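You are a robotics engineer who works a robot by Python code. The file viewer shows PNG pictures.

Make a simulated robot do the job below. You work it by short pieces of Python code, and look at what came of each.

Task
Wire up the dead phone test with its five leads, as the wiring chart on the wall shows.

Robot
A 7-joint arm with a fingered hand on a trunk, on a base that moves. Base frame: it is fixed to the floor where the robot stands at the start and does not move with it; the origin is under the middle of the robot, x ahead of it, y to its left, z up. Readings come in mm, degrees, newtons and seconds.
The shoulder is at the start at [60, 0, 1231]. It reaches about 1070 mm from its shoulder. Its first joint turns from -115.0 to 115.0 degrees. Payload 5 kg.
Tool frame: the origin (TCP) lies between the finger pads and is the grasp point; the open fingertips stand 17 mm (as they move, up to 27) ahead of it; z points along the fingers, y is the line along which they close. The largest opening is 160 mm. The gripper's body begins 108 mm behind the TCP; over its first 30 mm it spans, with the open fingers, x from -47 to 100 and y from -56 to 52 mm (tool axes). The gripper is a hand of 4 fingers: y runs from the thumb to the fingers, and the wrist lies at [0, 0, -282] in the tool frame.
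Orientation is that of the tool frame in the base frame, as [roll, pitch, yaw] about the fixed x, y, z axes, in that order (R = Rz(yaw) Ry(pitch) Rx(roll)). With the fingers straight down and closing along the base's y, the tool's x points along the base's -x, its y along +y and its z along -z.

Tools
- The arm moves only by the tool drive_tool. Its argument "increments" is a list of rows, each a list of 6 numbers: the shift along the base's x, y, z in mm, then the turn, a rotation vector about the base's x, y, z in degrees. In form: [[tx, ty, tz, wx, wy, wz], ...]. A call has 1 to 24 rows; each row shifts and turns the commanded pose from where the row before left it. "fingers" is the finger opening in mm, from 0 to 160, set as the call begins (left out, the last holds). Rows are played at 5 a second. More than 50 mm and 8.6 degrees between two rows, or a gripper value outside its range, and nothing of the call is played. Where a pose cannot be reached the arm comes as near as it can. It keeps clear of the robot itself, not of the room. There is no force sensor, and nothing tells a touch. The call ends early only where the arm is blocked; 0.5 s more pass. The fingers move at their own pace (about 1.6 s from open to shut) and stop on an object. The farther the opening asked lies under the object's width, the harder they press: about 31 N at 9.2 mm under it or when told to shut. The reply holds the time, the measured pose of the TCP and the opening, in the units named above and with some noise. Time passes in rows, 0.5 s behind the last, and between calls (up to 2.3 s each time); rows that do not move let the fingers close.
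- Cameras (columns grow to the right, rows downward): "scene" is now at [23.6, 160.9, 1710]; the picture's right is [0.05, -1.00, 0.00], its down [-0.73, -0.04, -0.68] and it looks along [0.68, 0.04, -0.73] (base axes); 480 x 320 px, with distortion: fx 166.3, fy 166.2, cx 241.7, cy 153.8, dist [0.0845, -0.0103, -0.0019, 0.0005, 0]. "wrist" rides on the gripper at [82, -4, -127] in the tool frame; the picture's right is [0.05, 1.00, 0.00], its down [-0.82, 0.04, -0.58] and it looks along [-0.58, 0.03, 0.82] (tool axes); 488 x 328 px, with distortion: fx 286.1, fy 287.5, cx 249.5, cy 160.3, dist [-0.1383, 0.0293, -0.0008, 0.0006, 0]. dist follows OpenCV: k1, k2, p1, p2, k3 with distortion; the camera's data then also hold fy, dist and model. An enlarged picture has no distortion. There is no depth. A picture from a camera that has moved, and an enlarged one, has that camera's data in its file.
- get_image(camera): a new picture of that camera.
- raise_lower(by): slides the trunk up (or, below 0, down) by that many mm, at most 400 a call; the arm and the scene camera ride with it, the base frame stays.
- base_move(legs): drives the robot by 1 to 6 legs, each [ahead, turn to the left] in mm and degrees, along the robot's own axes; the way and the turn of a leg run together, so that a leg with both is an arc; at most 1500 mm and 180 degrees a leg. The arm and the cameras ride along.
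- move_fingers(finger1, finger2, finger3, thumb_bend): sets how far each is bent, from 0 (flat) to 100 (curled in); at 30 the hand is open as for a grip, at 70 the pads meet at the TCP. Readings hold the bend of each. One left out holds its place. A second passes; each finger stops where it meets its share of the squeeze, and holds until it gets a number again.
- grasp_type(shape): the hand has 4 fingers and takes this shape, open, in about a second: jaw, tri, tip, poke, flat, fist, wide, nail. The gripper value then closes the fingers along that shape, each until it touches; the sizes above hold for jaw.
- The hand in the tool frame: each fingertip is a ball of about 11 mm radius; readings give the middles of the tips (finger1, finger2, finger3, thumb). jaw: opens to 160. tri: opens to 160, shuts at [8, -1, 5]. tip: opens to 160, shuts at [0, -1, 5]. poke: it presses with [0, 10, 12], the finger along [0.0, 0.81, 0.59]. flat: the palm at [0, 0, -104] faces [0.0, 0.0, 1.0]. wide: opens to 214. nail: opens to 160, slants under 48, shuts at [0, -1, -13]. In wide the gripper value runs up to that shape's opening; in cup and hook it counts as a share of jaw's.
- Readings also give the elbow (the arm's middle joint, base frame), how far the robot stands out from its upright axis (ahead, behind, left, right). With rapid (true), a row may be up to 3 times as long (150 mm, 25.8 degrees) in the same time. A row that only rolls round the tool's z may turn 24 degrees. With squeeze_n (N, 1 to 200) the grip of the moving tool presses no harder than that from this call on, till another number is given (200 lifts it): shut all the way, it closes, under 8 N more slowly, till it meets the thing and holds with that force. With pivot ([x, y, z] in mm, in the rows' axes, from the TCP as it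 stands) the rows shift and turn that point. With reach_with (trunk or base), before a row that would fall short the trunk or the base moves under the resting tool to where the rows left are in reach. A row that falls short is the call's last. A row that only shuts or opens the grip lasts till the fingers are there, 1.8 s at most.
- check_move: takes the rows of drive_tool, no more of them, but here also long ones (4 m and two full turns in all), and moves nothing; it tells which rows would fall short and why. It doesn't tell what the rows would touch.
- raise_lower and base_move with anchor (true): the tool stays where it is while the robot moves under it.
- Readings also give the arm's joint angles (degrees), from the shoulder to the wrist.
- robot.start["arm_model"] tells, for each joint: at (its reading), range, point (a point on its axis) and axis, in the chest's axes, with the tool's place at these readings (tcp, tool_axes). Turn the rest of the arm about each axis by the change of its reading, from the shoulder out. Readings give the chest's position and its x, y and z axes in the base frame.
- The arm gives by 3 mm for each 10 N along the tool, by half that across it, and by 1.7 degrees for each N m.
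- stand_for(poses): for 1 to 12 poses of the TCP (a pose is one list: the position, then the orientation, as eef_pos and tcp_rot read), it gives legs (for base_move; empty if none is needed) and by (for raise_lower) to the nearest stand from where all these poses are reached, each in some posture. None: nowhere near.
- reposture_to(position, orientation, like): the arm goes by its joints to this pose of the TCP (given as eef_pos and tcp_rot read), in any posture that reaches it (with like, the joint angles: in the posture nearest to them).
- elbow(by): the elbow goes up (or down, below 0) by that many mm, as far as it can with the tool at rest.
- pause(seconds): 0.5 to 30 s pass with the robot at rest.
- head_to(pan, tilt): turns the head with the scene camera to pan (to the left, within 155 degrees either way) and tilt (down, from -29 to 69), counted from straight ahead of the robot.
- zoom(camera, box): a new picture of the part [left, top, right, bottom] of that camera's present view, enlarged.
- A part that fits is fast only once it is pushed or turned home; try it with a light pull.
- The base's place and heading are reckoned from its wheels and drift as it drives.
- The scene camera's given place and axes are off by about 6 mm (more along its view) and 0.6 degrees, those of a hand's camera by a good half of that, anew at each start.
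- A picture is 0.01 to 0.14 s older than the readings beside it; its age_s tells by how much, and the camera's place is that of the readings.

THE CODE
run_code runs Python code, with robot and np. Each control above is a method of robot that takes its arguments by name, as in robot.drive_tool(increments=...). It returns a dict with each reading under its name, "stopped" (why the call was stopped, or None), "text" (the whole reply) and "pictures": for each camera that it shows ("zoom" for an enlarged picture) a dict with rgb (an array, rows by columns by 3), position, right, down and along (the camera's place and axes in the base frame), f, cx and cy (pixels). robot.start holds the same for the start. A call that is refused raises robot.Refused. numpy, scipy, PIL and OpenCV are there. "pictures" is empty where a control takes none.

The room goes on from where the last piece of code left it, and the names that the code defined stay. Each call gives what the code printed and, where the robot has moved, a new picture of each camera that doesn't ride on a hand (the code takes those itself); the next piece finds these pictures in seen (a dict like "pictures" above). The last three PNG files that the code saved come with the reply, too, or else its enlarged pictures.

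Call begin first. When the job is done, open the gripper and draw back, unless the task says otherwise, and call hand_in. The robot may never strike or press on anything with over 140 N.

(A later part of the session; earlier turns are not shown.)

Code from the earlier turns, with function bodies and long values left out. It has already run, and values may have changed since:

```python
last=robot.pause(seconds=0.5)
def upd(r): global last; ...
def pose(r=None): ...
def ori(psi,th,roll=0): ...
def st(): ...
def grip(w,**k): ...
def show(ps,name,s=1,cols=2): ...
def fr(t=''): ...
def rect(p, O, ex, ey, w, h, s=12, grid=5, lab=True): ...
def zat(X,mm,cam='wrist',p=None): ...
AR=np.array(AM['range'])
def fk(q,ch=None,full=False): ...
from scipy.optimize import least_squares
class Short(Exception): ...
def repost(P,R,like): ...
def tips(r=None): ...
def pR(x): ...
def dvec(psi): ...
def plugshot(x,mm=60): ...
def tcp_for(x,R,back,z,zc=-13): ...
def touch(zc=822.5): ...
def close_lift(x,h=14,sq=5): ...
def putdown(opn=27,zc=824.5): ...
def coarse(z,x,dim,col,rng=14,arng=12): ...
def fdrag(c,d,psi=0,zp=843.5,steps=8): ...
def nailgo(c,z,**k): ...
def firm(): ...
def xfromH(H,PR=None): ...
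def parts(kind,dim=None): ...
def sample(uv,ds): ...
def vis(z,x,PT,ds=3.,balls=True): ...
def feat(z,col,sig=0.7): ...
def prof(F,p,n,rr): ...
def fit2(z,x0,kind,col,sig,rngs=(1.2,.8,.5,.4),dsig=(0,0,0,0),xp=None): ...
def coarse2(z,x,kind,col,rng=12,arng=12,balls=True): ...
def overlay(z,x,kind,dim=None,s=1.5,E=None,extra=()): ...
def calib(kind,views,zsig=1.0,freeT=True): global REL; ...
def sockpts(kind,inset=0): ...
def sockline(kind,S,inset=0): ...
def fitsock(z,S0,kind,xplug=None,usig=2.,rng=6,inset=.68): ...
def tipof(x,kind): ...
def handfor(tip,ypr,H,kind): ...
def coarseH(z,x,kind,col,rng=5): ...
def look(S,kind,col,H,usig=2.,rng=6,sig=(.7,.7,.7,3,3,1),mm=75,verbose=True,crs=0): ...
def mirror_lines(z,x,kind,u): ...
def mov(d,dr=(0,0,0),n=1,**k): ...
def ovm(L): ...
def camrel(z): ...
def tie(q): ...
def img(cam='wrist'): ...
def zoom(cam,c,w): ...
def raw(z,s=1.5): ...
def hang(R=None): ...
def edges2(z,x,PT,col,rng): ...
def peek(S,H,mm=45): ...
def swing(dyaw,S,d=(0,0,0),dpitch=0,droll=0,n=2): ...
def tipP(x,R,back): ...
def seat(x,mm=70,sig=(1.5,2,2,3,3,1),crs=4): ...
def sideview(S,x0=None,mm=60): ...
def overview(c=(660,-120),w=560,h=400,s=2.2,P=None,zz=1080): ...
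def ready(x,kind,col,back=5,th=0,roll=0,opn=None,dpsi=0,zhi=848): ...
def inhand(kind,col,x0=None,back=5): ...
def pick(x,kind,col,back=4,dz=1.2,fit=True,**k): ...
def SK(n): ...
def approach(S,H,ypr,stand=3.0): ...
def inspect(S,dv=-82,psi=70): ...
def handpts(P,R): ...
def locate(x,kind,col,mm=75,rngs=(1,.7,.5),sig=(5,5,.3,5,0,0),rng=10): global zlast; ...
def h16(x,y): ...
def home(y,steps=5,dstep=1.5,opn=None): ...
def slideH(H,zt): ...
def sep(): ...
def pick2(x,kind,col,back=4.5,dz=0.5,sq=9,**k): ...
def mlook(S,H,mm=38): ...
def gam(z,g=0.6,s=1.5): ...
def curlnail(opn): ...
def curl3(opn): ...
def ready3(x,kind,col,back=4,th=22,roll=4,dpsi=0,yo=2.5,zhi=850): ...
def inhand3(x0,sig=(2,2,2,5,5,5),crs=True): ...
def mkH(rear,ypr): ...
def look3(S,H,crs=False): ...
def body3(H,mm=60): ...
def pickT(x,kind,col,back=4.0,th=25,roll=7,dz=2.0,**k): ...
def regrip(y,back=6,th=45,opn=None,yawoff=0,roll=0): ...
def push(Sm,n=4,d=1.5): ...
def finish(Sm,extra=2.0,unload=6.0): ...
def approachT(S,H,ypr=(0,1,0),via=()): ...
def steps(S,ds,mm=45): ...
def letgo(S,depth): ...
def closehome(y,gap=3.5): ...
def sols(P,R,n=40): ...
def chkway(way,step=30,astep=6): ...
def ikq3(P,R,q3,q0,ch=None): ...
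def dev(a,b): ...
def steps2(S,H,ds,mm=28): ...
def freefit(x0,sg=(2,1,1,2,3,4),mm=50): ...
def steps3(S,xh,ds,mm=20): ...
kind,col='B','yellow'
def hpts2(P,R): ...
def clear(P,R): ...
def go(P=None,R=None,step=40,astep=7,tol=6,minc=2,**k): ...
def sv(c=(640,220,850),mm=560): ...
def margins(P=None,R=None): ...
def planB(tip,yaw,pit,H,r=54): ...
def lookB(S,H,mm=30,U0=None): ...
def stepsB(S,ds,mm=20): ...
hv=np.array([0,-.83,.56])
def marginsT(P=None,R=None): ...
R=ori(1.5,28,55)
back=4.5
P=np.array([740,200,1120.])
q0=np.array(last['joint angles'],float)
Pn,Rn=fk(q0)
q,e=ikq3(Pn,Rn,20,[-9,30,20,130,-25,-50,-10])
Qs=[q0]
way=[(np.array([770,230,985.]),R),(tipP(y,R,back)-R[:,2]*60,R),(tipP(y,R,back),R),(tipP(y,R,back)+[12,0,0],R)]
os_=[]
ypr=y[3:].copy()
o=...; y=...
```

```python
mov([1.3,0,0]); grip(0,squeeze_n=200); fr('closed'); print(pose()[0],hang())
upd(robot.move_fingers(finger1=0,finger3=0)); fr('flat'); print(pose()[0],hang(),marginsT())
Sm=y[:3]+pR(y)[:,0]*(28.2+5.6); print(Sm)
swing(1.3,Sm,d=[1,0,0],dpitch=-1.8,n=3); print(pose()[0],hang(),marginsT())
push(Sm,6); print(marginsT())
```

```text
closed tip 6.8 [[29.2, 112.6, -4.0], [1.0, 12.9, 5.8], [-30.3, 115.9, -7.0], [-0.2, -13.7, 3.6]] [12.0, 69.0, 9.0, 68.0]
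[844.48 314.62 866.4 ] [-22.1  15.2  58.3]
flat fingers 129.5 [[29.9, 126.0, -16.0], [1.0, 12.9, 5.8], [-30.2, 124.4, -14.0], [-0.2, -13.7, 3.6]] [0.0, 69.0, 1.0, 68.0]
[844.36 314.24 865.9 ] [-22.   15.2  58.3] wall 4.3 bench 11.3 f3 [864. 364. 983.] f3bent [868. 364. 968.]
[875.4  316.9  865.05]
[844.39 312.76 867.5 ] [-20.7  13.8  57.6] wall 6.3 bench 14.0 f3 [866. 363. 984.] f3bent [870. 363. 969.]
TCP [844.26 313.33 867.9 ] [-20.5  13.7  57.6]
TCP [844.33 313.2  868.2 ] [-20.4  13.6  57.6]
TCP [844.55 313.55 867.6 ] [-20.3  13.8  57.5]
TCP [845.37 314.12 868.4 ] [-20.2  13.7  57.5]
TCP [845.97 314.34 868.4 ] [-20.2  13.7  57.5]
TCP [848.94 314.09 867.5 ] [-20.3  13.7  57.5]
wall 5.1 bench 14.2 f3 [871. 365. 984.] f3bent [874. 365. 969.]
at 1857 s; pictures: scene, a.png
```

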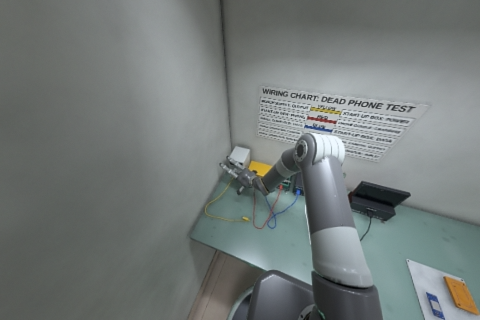

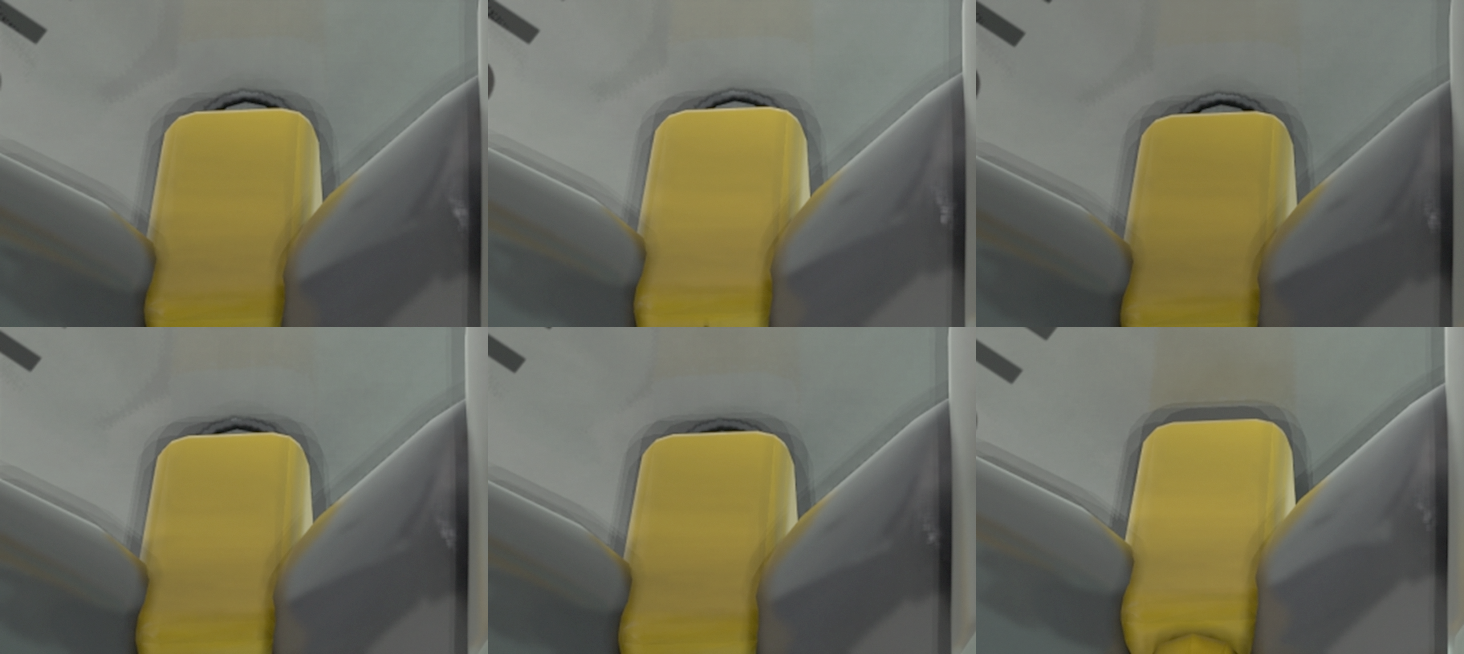

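```python
push(Sm,2); print(marginsT()); fr()
```

```text
TCP [849.99 314.69 866.5 ] [-20.2  13.6  57.4]
TCP [850.27 314.91 866.1 ] [-20.1  13.5  57.4]
wall 4.3 bench 12.9 f3 [872. 366. 982.] f3bent [876. 366. 967.]
 fingers 129.7 [[29.9, 126.0, -16.0], [1.0, 12.9, 5.8], [-30.2, 124.4, -14.0], [-0.2, -13.7, 3.6]] [0.0, 69.0, 1.0, 68.0]
at 1858 s; pictures: scene, a.png
```

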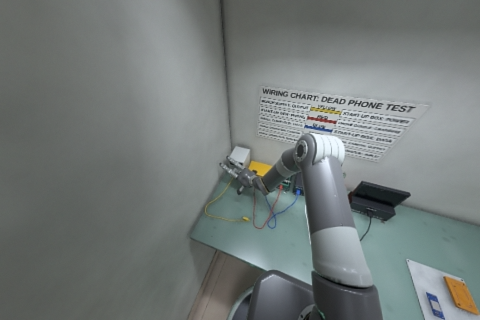

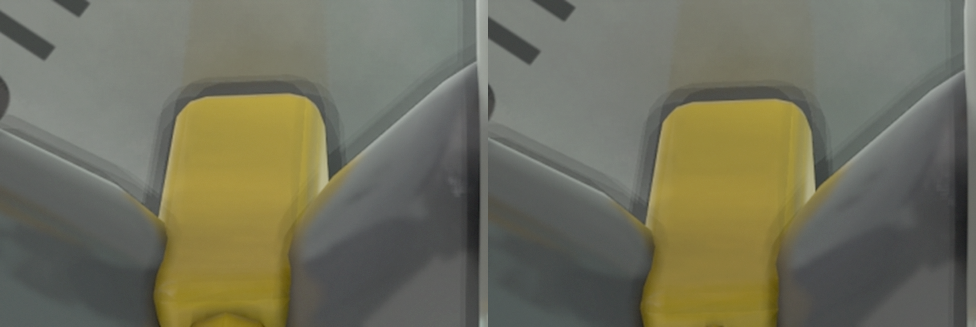

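```python
ims=[]
for d in (-7.0,-1.5,5.5,-4.0):
    mov([d,0,0],n=2); print(d,'TCP',pose()[0],hang()); ims.append(gam(zat(Sm+[-4,0,1],36),.7,1.0))
grip(19,squeeze_n=200); mov(np.array([-12,0,0])+hv*14,n=3); mov(np.array([-25,0,0])+hv*30,n=3); show(ims,'a.png',cols=2)
go([770,235,930],step=15); go([750,215,930],ori(20,15,25)); 
S=np.array([873.,316,865.]); go([775,235,900],ori(58,10,0)); grip(80)
z=zat(S-[12,0,0],60); show([gam(z,.8),raw(img())],'b.png'); st()
```

```text
-7.0 TCP [849.7  314.47 866.2 ] [-20.6  13.7  57.6]
-1.5 TCP [849.54 314.63 866.5 ] [-20.6  13.8  57.6]
5.5 TCP [849.92 314.82 866.2 ] [-20.2  13.6  57.6]
-4.0 TCP [849.58 314.41 866.6 ] [-20.4  13.7  57.6]
P [774.96 233.   899.8 ] z [ 0.09  0.14 -0.99] y [-0.85  0.53  0.  ] w 79.7 q [-48.3, 44.7, -16.2, 100.0, -140.7, -35.5, 53.3] elb [ 500.67   79.43 1468.1 ] chest [ 235.17 -137.67 1216.6 ]
at 1870 s; pictures: scene, a.png, b.png
```

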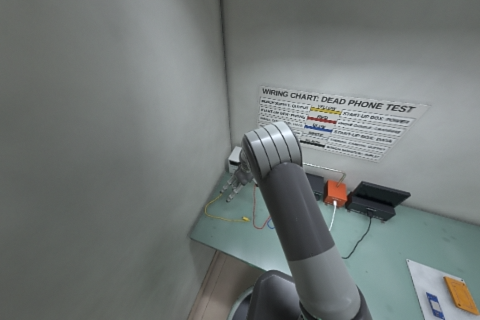

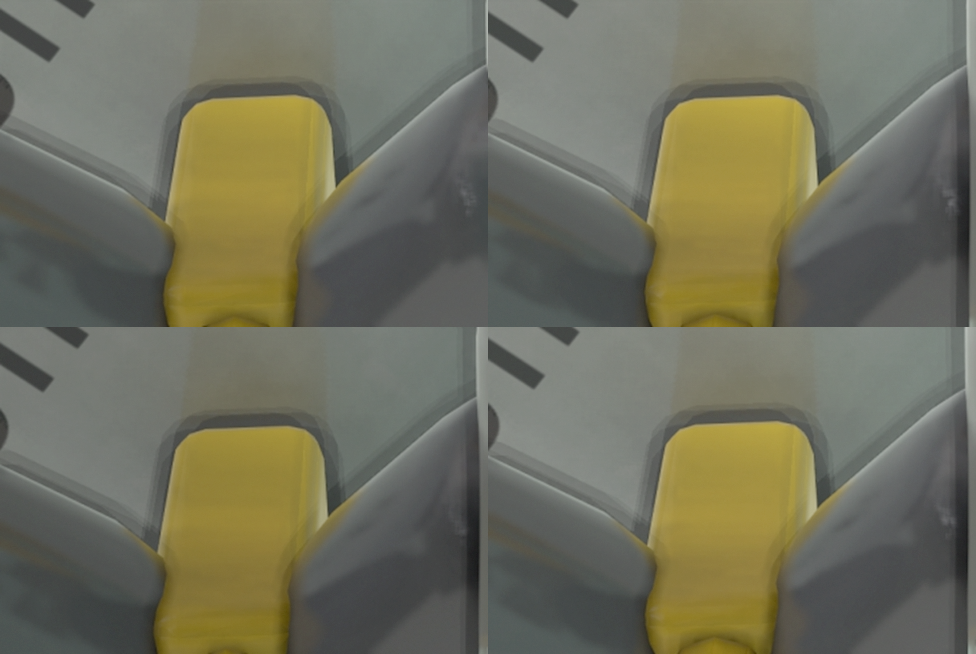

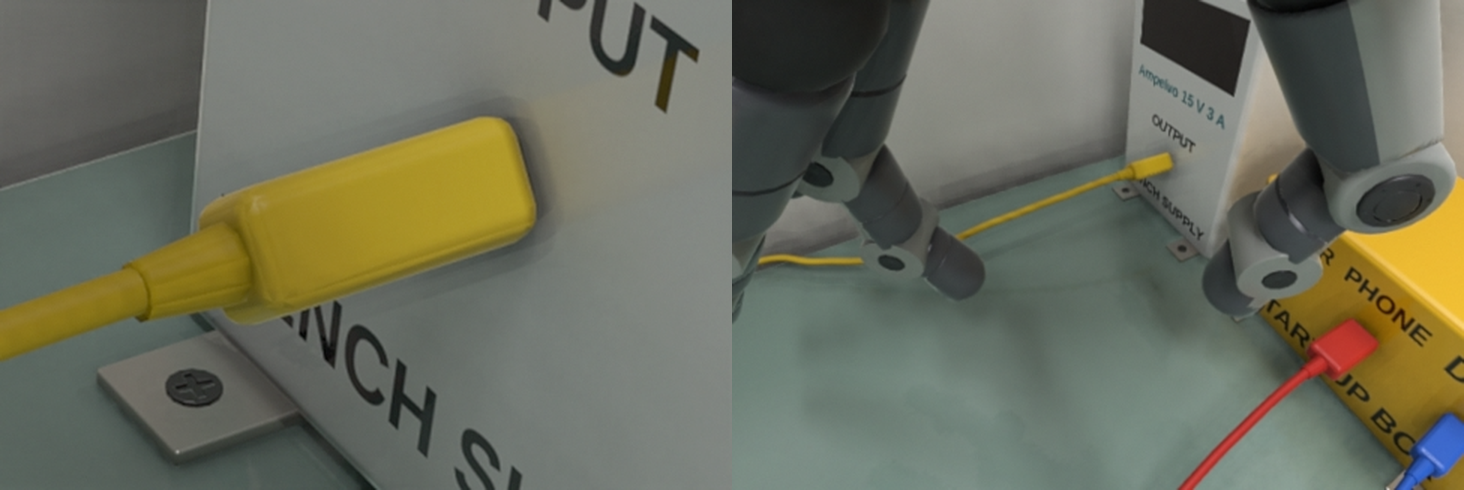

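```python
go([700,190,980],ori(45,5,0)); go([640,130,1050],ori(30,0,0)); st()
Pn,Rn=pose(); q0=np.array(last['joint angles'],float); q,e=ikq3(Pn,Rn,35,[0,25,35,120,-35,50,-70]); print(q,e,dev(q0,q))
repost(Pn,Rn,q); st()
upd(robot.grasp_type(shape='nail'))
p,r=overview(c=(660,230),w=360,h=420,s=2.4,P=[545,190,1040]); show([r,raw(p)],'a.png')
```

```text
P [ 639.59  131.12 1052.9 ] z [-0. -0. -1.] y [-0.5   0.86 -0.  ] w 79.8 q [-71.5, 16.6, -37.6, 121.2, -151.7, -54.2, 99.4] elb [ 365.    -10.34 1576.7 ] chest [ 235.01 -137.83 1216.2 ]
[ -6.56  16.32  35.   120.96 -27.31  54.14 -85.05] 9.131589287371477e-25 [155.  119.   52.2  42.6]
P [ 639.52  131.56 1052.3 ] z [-0.  0. -1.] y [-0.51  0.86  0.  ] w 80.5 q [-6.3, 16.3, 35.3, 121.2, -27.3, 53.8, -85.2] elb [ 435.07 -102.89 1577.5 ] chest [ 235.2  -137.89 1216.8 ]
at 1881 s; pictures: scene, a.png
```

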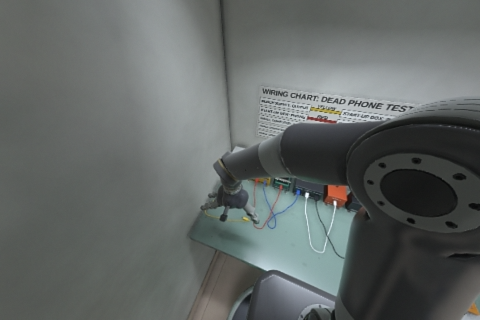

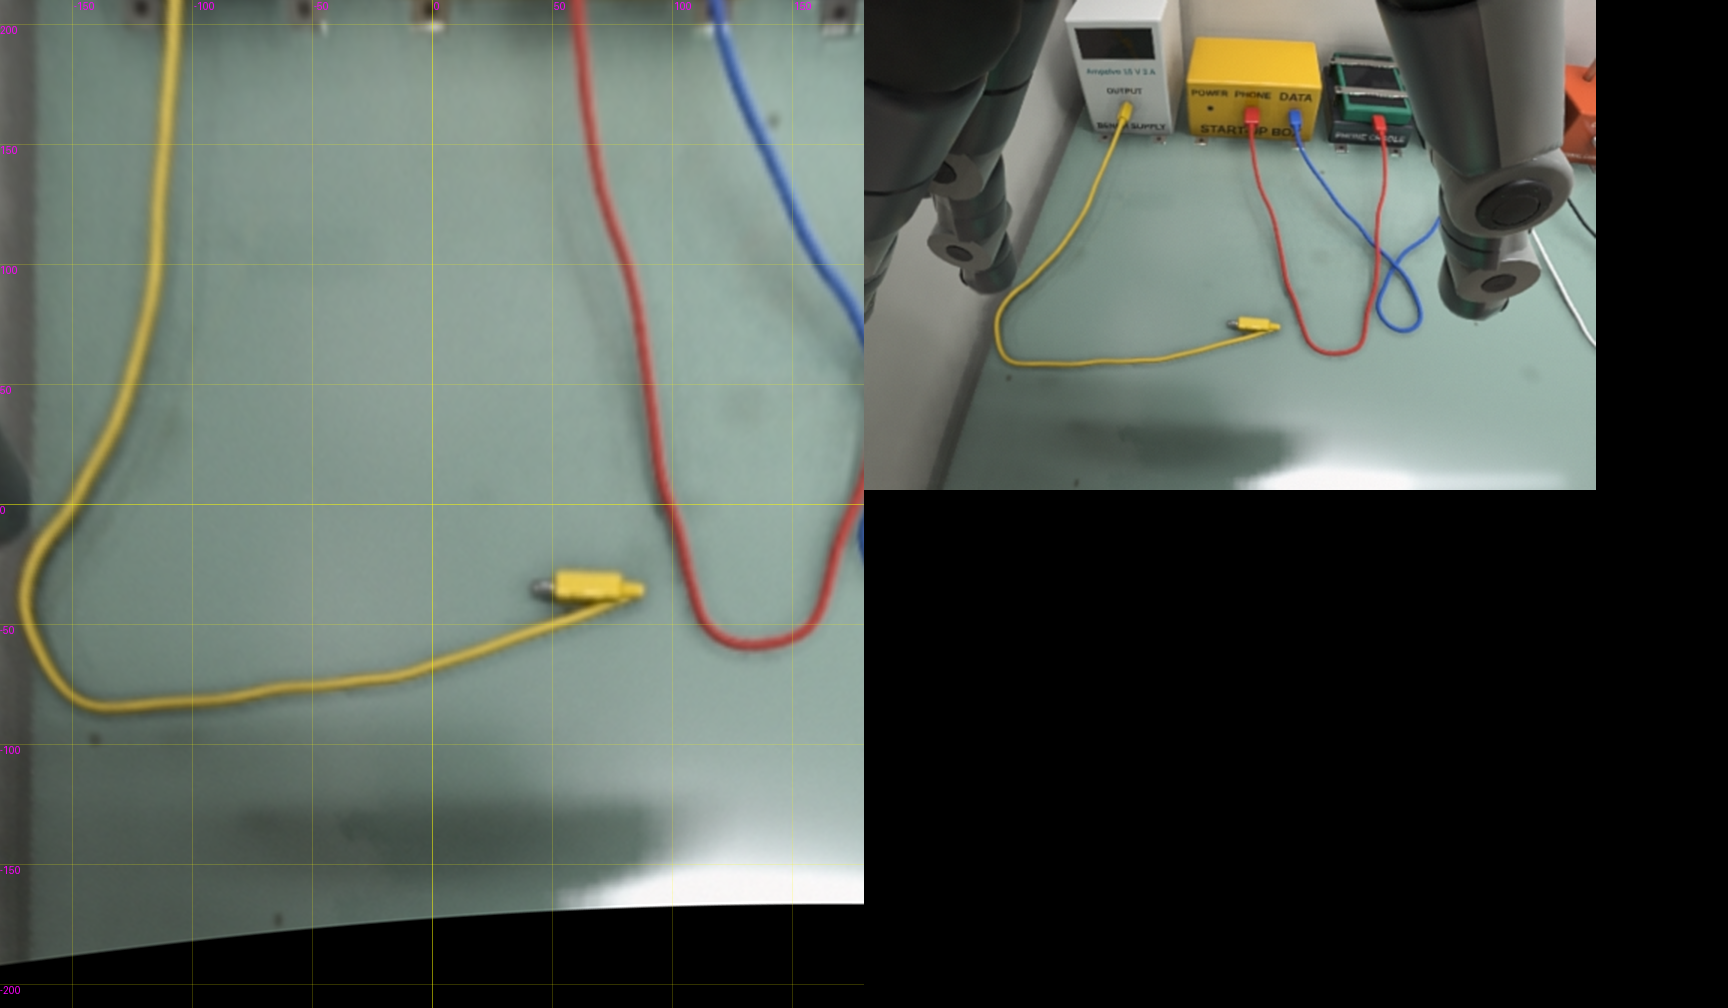

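```python
grip(20,squeeze_n=200); R=ori(90,0,1.5)
go([596,215,930],R); go([596,215,850],R); st(); p=img()
show([raw(p),rect(p,[600,210,824],[0,-1,0],[1,0,0],140,100,5,10)],'a.png')
```

```text
P [594.28 216.06 848.9 ] z [-0.03  0.   -1.  ] y [-1.   -0.    0.03] w 19.8 q [-20.7, 47.3, 32.7, 116.7, -56.5, 35.8, -101.6] elb [ 576.77   -6.07 1453.6 ] chest [ 234.85 -137.67 1216.8 ]
at 1889 s; pictures: scene, a.png
```

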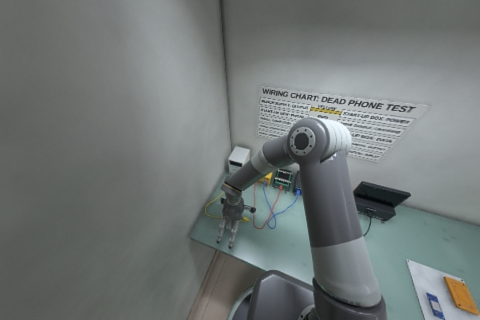

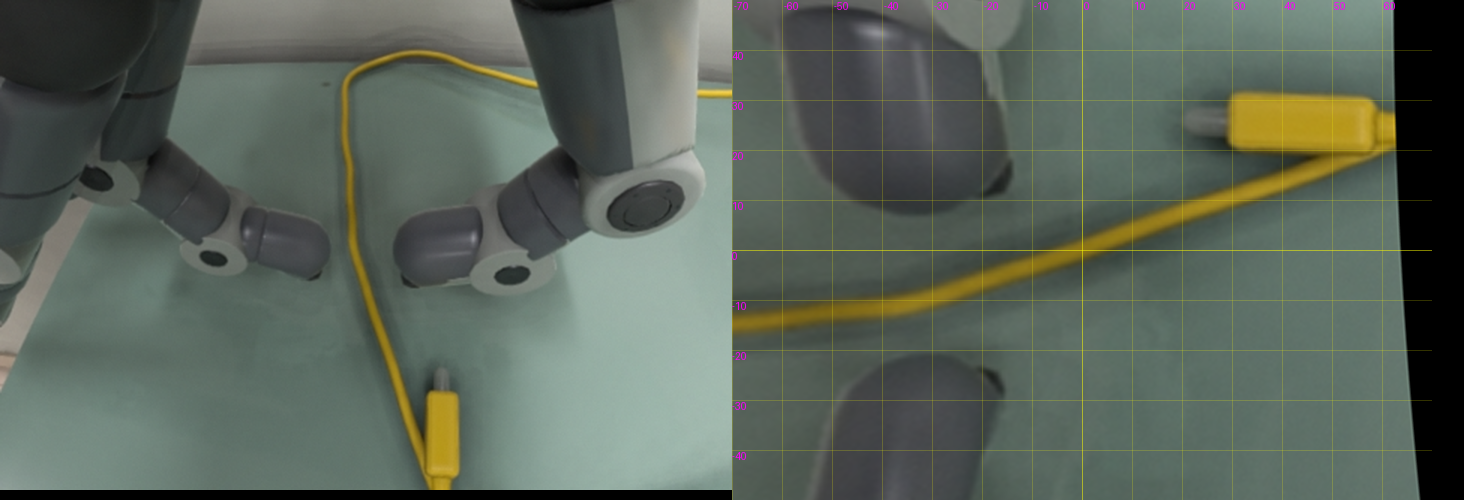

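```python
mov([3,-3,-14],n=3); touch(823.3); ims=[]
for i in range(3):
    mov([-24,-8,0],n=5); print(pose()[0]); ims.append(raw(img(),1))
mov([5,0,0]); mov([0,0,35],n=3)
go([560,150,930],ori(45,0,0)); p=img(); ims.append(raw(p,1))
show(ims,'a.png',cols=2); show([rect(p,[600,180,824],[0,-1,0],[1,0,0],200,160,4,10)],'b.png')
```

```text
touch z 825.4 roll 1.6
[576.23 205.2  823.5 ]
[552.49 197.82 823.1 ]
[528.08 190.66 822.5 ]
at 1899 s; pictures: scene, a.png, b.png
```

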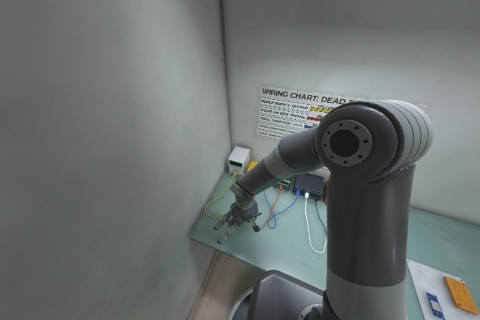

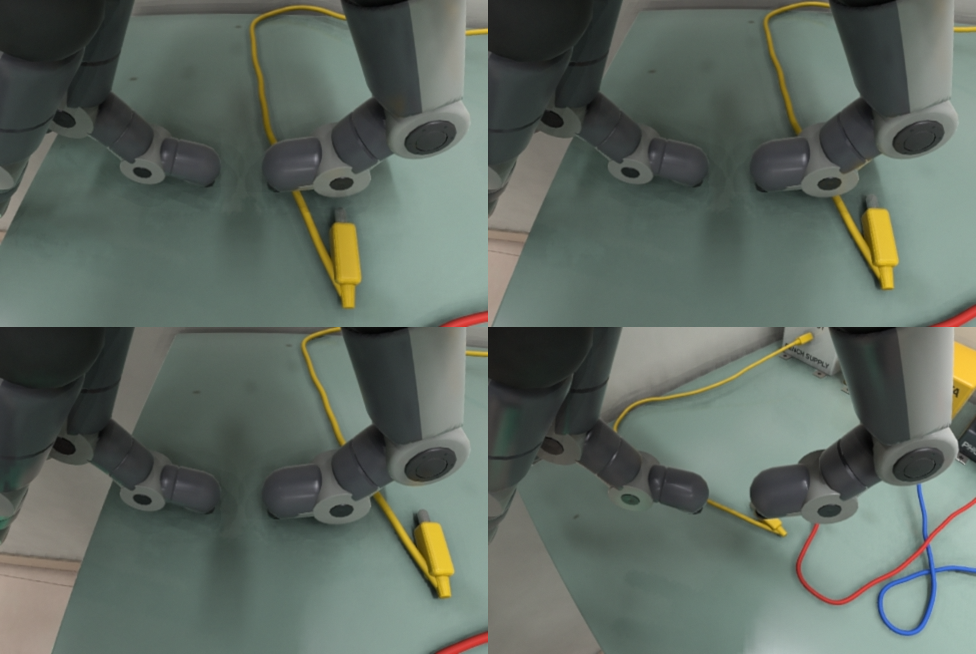

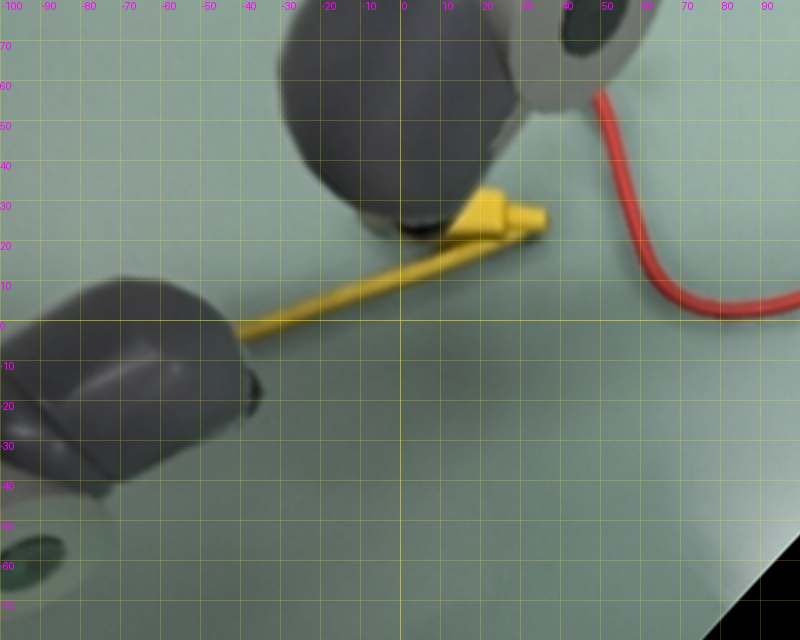

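```python
R=ori(90,0,1.0); go([600,213,880],R); go([599,213,834],R,step=12); touch(823.0); upd(robot.pause(seconds=.5))
if pose()[0][2]>822.8: mov([0,0,822.0-pose()[0][2]]); print(pose()[0])
ims=[raw(img(),1)]
for i in range(2):
    mov([-14,-4,0],n=4); print(pose()[0]); ims.append(raw(img(),1))
show(ims,'a.png',cols=3)
```

```text
touch z 824.0 roll 1.2
[598.17 212.24 822.5 ]
[583.69 209.26 822.9 ]
[570.82 204.16 821.9 ]
at 1906 s; pictures: scene, a.png
```

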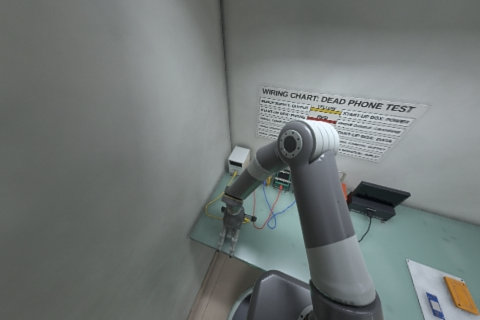

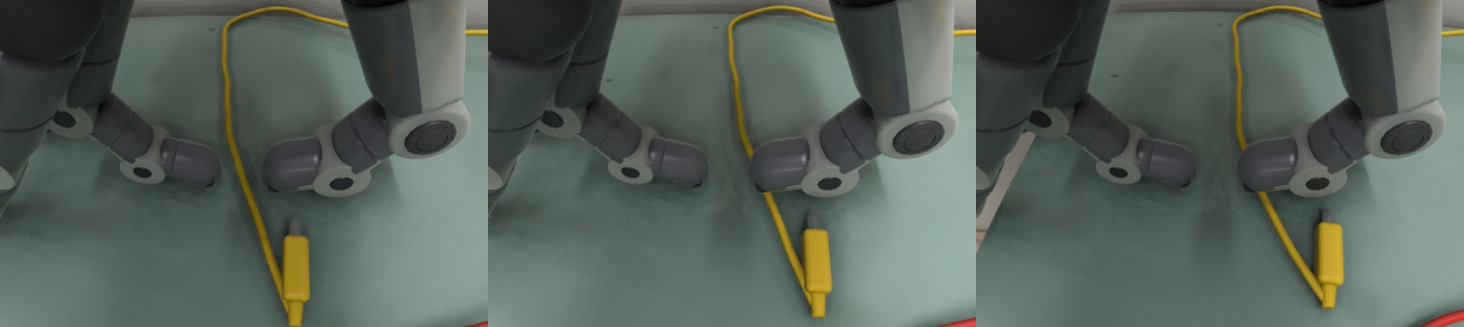

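```python
ims=[]
for i in range(3):
    mov([-18,-12,0],n=4); print(pose()[0]); ims.append(raw(img(),1))
show(ims,'a.png',cols=3)
```

```text
[551.92 193.27 823.5 ]
[532.8  180.13 823.5 ]
[516.65 167.38 824.1 ]
at 1910 s; pictures: scene, a.png
```

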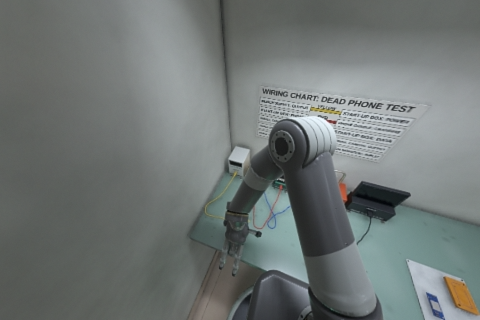

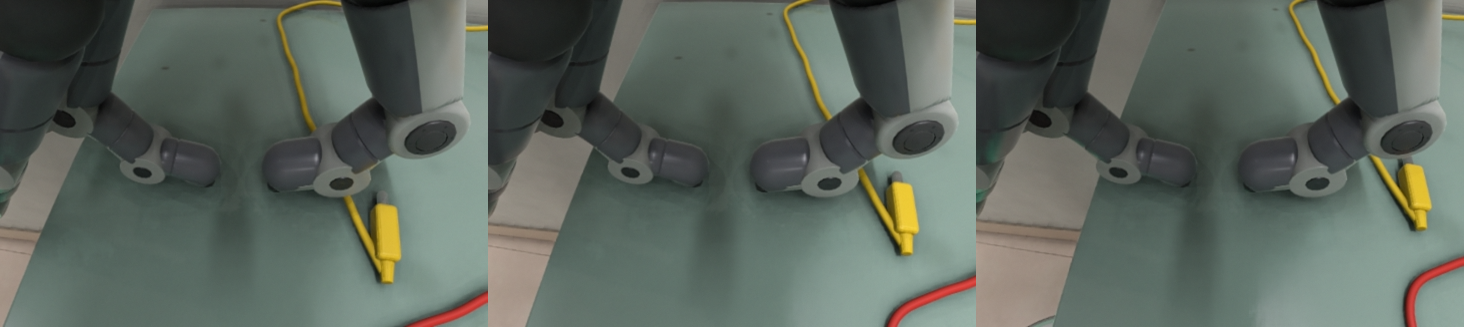

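```python
print(pose()[0],hang(),last['width'],last['shape'])
mov([0,0,30],n=3); mov([0,0,70],n=3)
go([625,120,930],ori(90,0))
p=img()
show([rect(p,[625,170,826],[0,-1,0],[1,0,0],160,160,5,10),raw(p)],'a.png')
```

```text
[516.65 167.38 824.1 ] [90.   0.2  1.2] 19.8 nail
at 1913 s; pictures: scene, a.png
```

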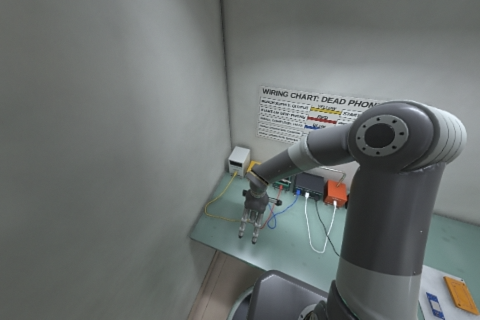

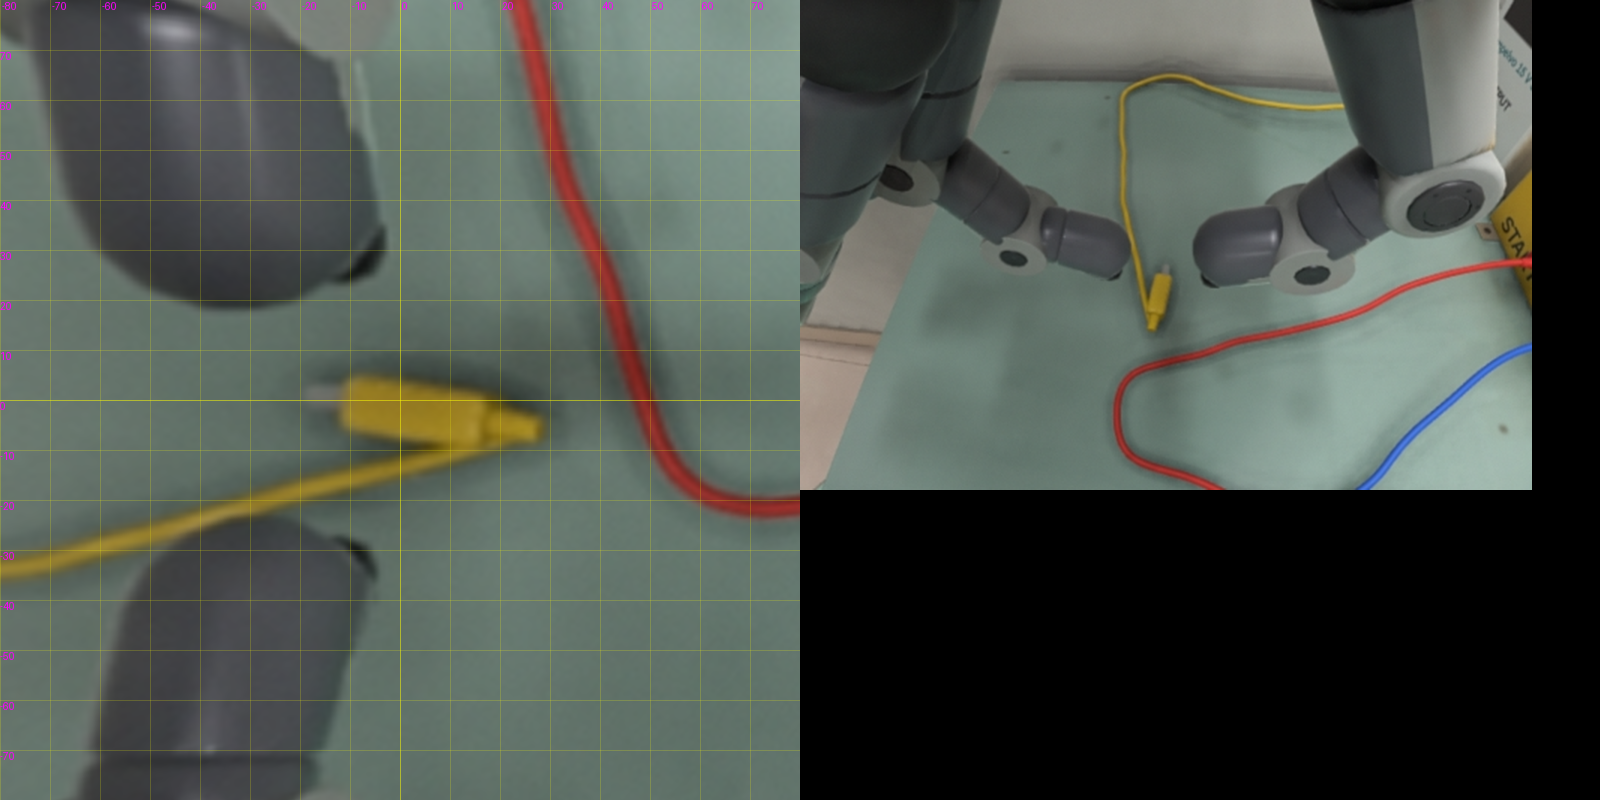

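```python
x=np.array([621.5,153.5,827,83,0,0.])
grip(26,squeeze_n=200)
x,o=ready(x,kind,col,back=24,roll=1.5,opn=26)
print(x,pose()[0],hang(),sep(),tips())
p=img()
show([o,rect(p,[625,170,824],[0,-1,0],[1,0,0],80,80,10,5),raw(p)],'a.png')
```

```text
loc [618.83 149.33 828.43  81.08   0.     0.  ] 0.029150087801795743
loc [620.   149.76 829.08  81.03   0.     0.  ] 0.03524444770182113 off [-0.6  -0.09]
[620.   149.76 829.08  81.03   0.     0.  ] [624.   173.61 836.5 ] [81.2 -0.2  1.5] sep 50.5 dz -2.4 [[496.   162.22 855.48]
 [600.5  177.19 849.43]
 [508.63 221.99 852.88]
 [650.52 169.86 850.5 ]]
at 1916 s; pictures: scene, a.png
```

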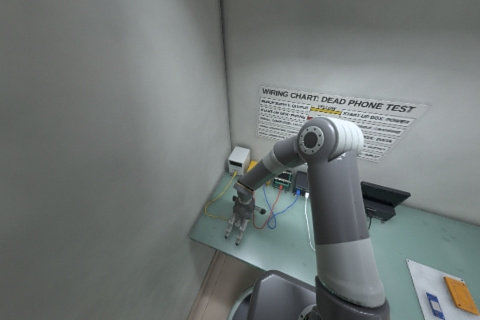

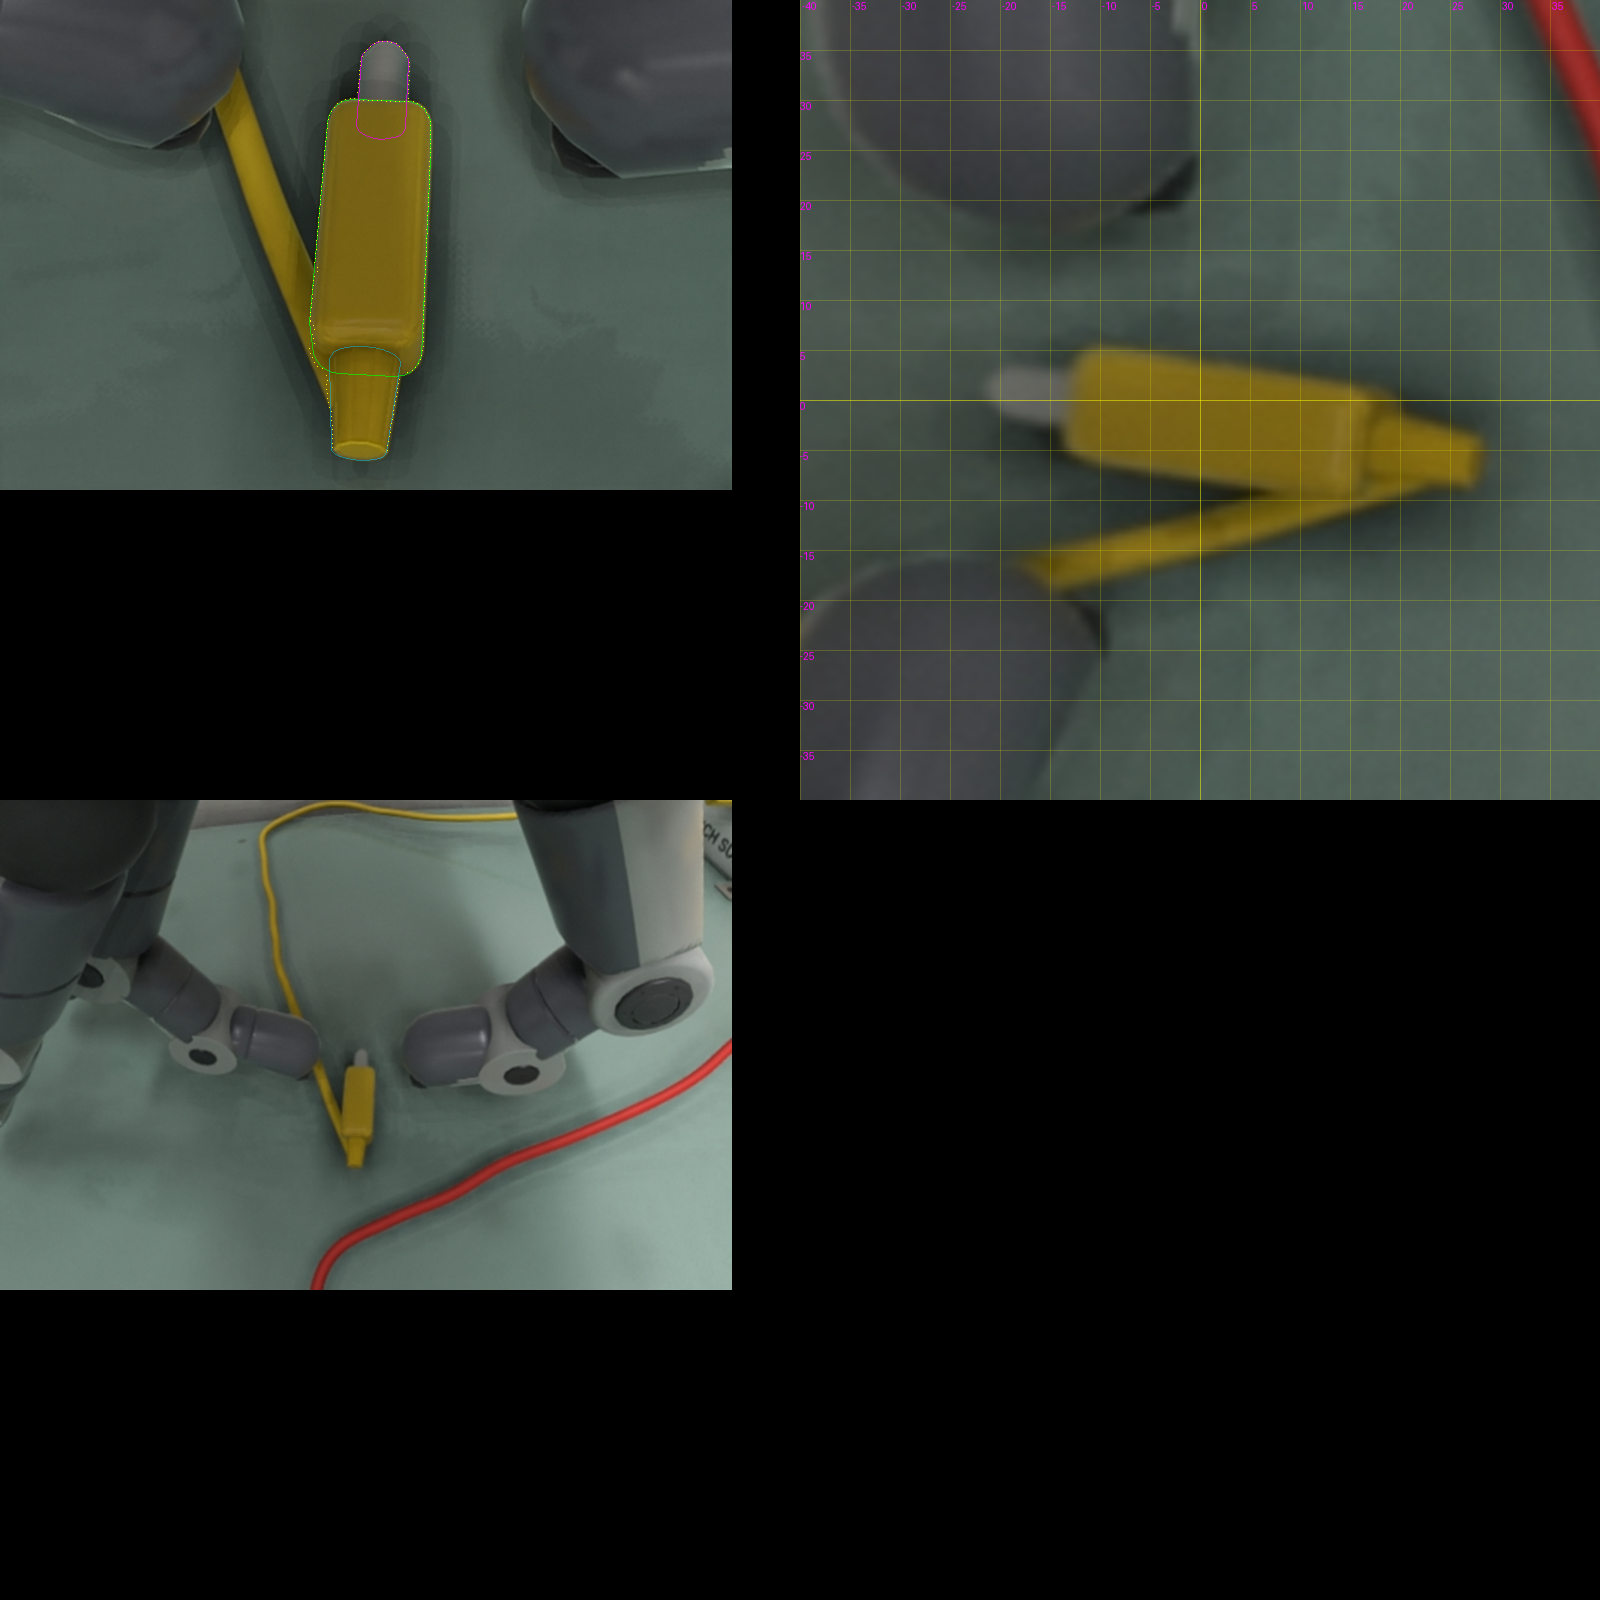

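```python
grip(21,squeeze_n=200)
R=ori(x[3],0,1.5)
d=tcp_for(x,R,17,836)+dvec(x[3]-90)*2.5-pose()[0]; mov(d)
x,rms,o=locate(x,kind,col,rng=4); print(x,pose()[0])
touch(x[2]-3.5); g0=plugshot(x,70)
x1,g1,g2=close_lift(x,h=10)
show([o,raw(g0),raw(g1),raw(g2)],'a.png')
```

```text
[619.26 148.94 828.3   80.94   0.     0.  ] [623.85 165.23 835.4 ]
touch z 824.2 roll 1.7
shut nail 4.4 [[29.8, 103.6, -0.4], [-0.1, 10.5, -12.5], [-30.4, 105.4, -0.2], [0.2, -15.9, -14.0]] [20.0, 74.0, 18.0, 59.0]
lift nail 4.3 [[30.0, 99.9, 1.3], [-0.1, 10.5, -12.5], [-30.0, 102.0, 0.6], [0.2, -15.9, -14.0]] [22.0, 74.0, 21.0, 86.0]
at 1922 s; pictures: scene, a.png
```

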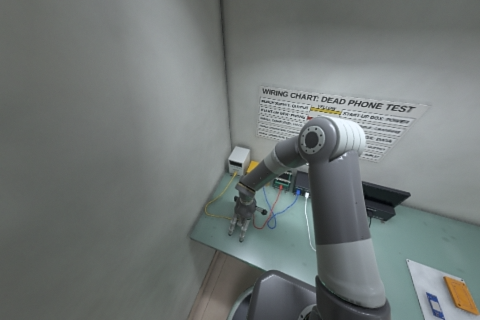

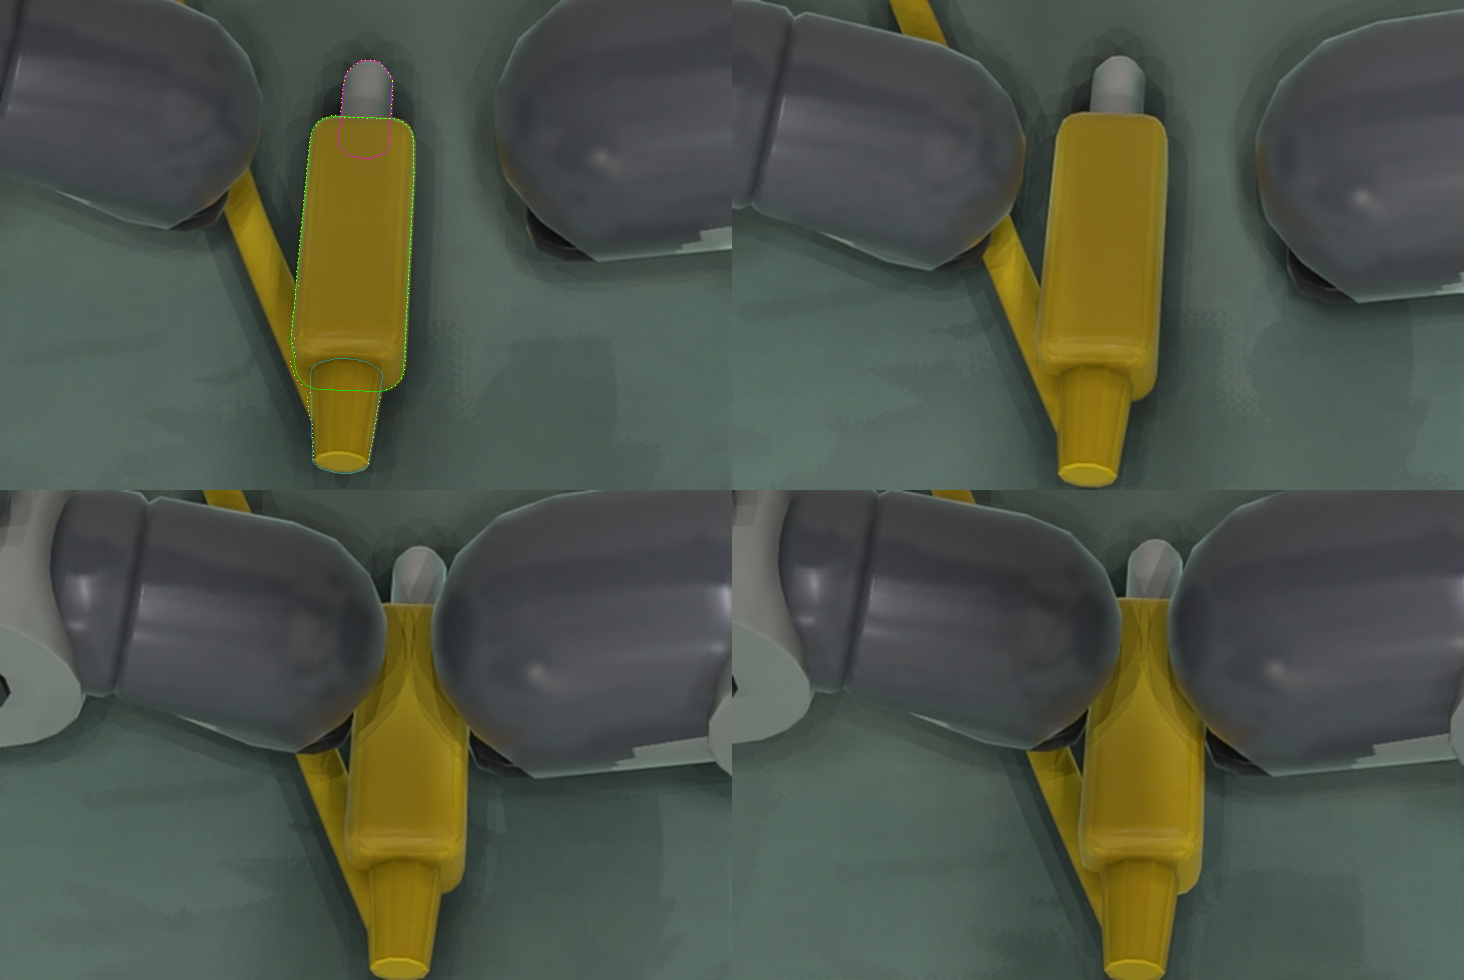

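```python
mov([0,0,8],n=2); firm()
a=raw(img()); a1=gam(zat(pose()[0],80),.8,1.0)
print(pose()[0],hang(),last['width'])
P0=pose()[0]
go([645,172,842],ori(55,0,1.5),step=6,astep=4)
b=raw(img()); b1=gam(zat(pose()[0],80),.8,1.0); print(pose()[0],hang(),last['width'])
show([a,a1,b,b1],'a.png')
```

```text
firm w=0.0 fingers 129.2 [[29.8, 126.6, -16.4], [0.1, 11.7, -10.9], [-29.9, 126.3, -15.9], [0.4, -14.5, -13.0]] [1.0, 74.0, 0.0, 60.0]
[623.97 167.82 842.8 ] [80.7 -0.   1.3] 129.2
[646.23 171.06 841.  ] [55.  -0.   1.7] 129.2
at 1928 s; pictures: scene, a.png
```

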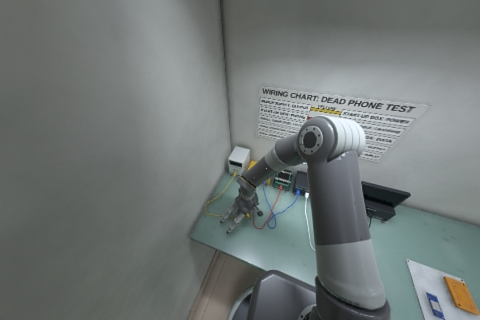

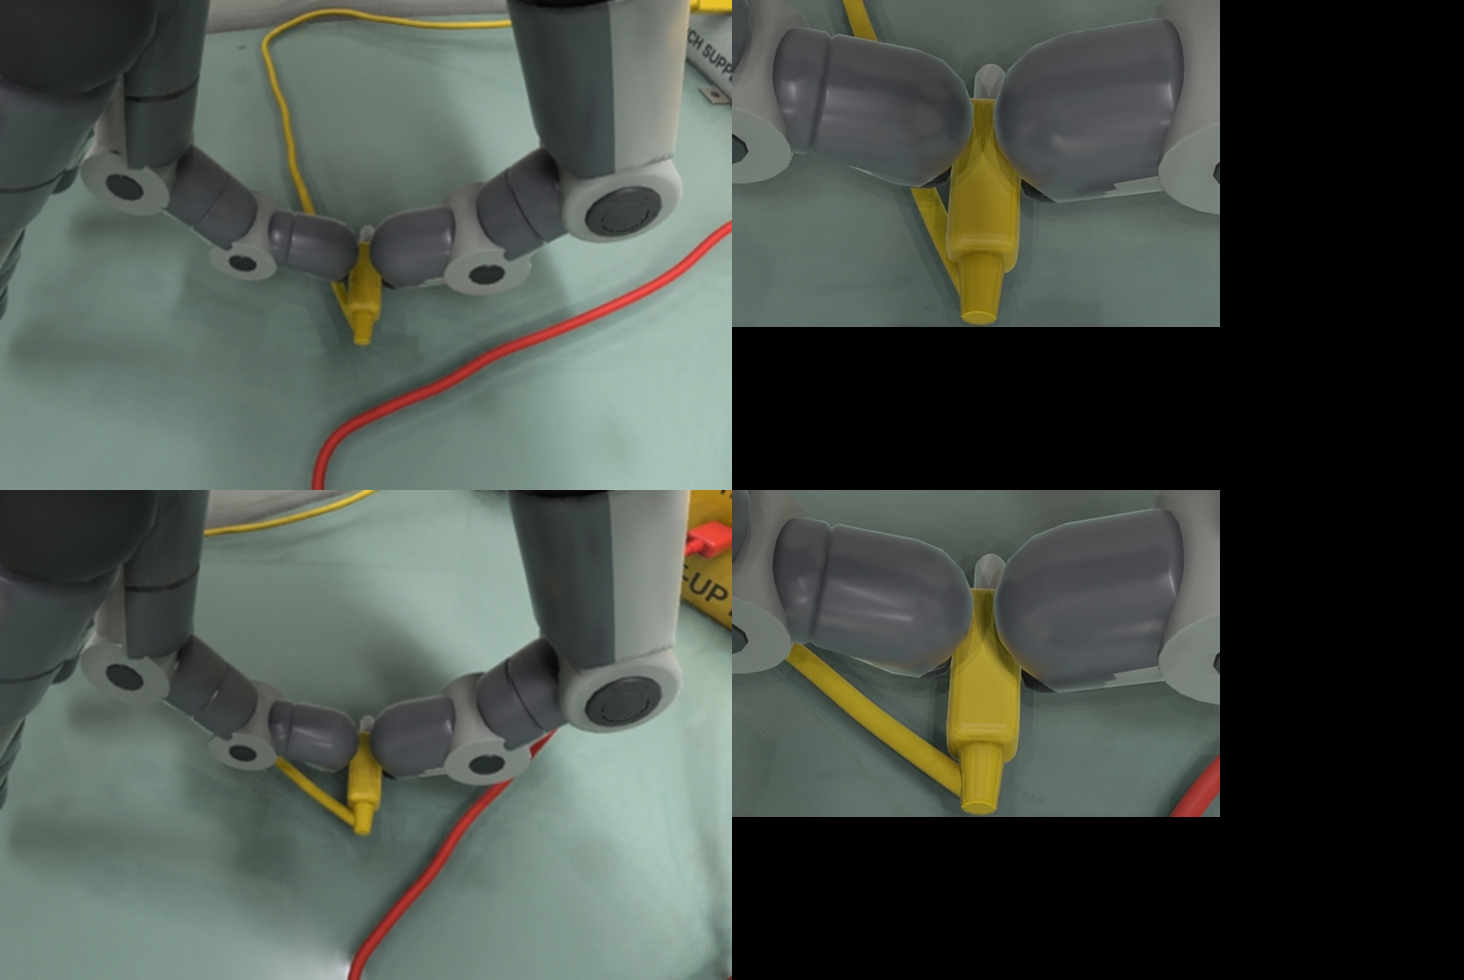

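```python
go([700,205,842],ori(25,0,1.5),step=8,astep=4)
b=raw(img()); b1=gam(zat(pose()[0],80),.8,1.0); print(pose()[0],hang(),sep())
go([775,232,842],ori(8,0,1.5),step=8,astep=4)
c=raw(img()); c1=gam(zat(pose()[0]-[10,0,0],80),.8,1.0); print(pose()[0],hang(),sep())
show([b,b1,c,c1],'a.png')
```

```text
[701.24 204.93 842.6 ] [25.4 -0.   1.5] sep 26.2 dz -2.1
[773.42 230.88 841.2 ] [7.9 0.3 1.6] sep 26.2 dz -2.1
at 1932 s; pictures: scene, a.png
```

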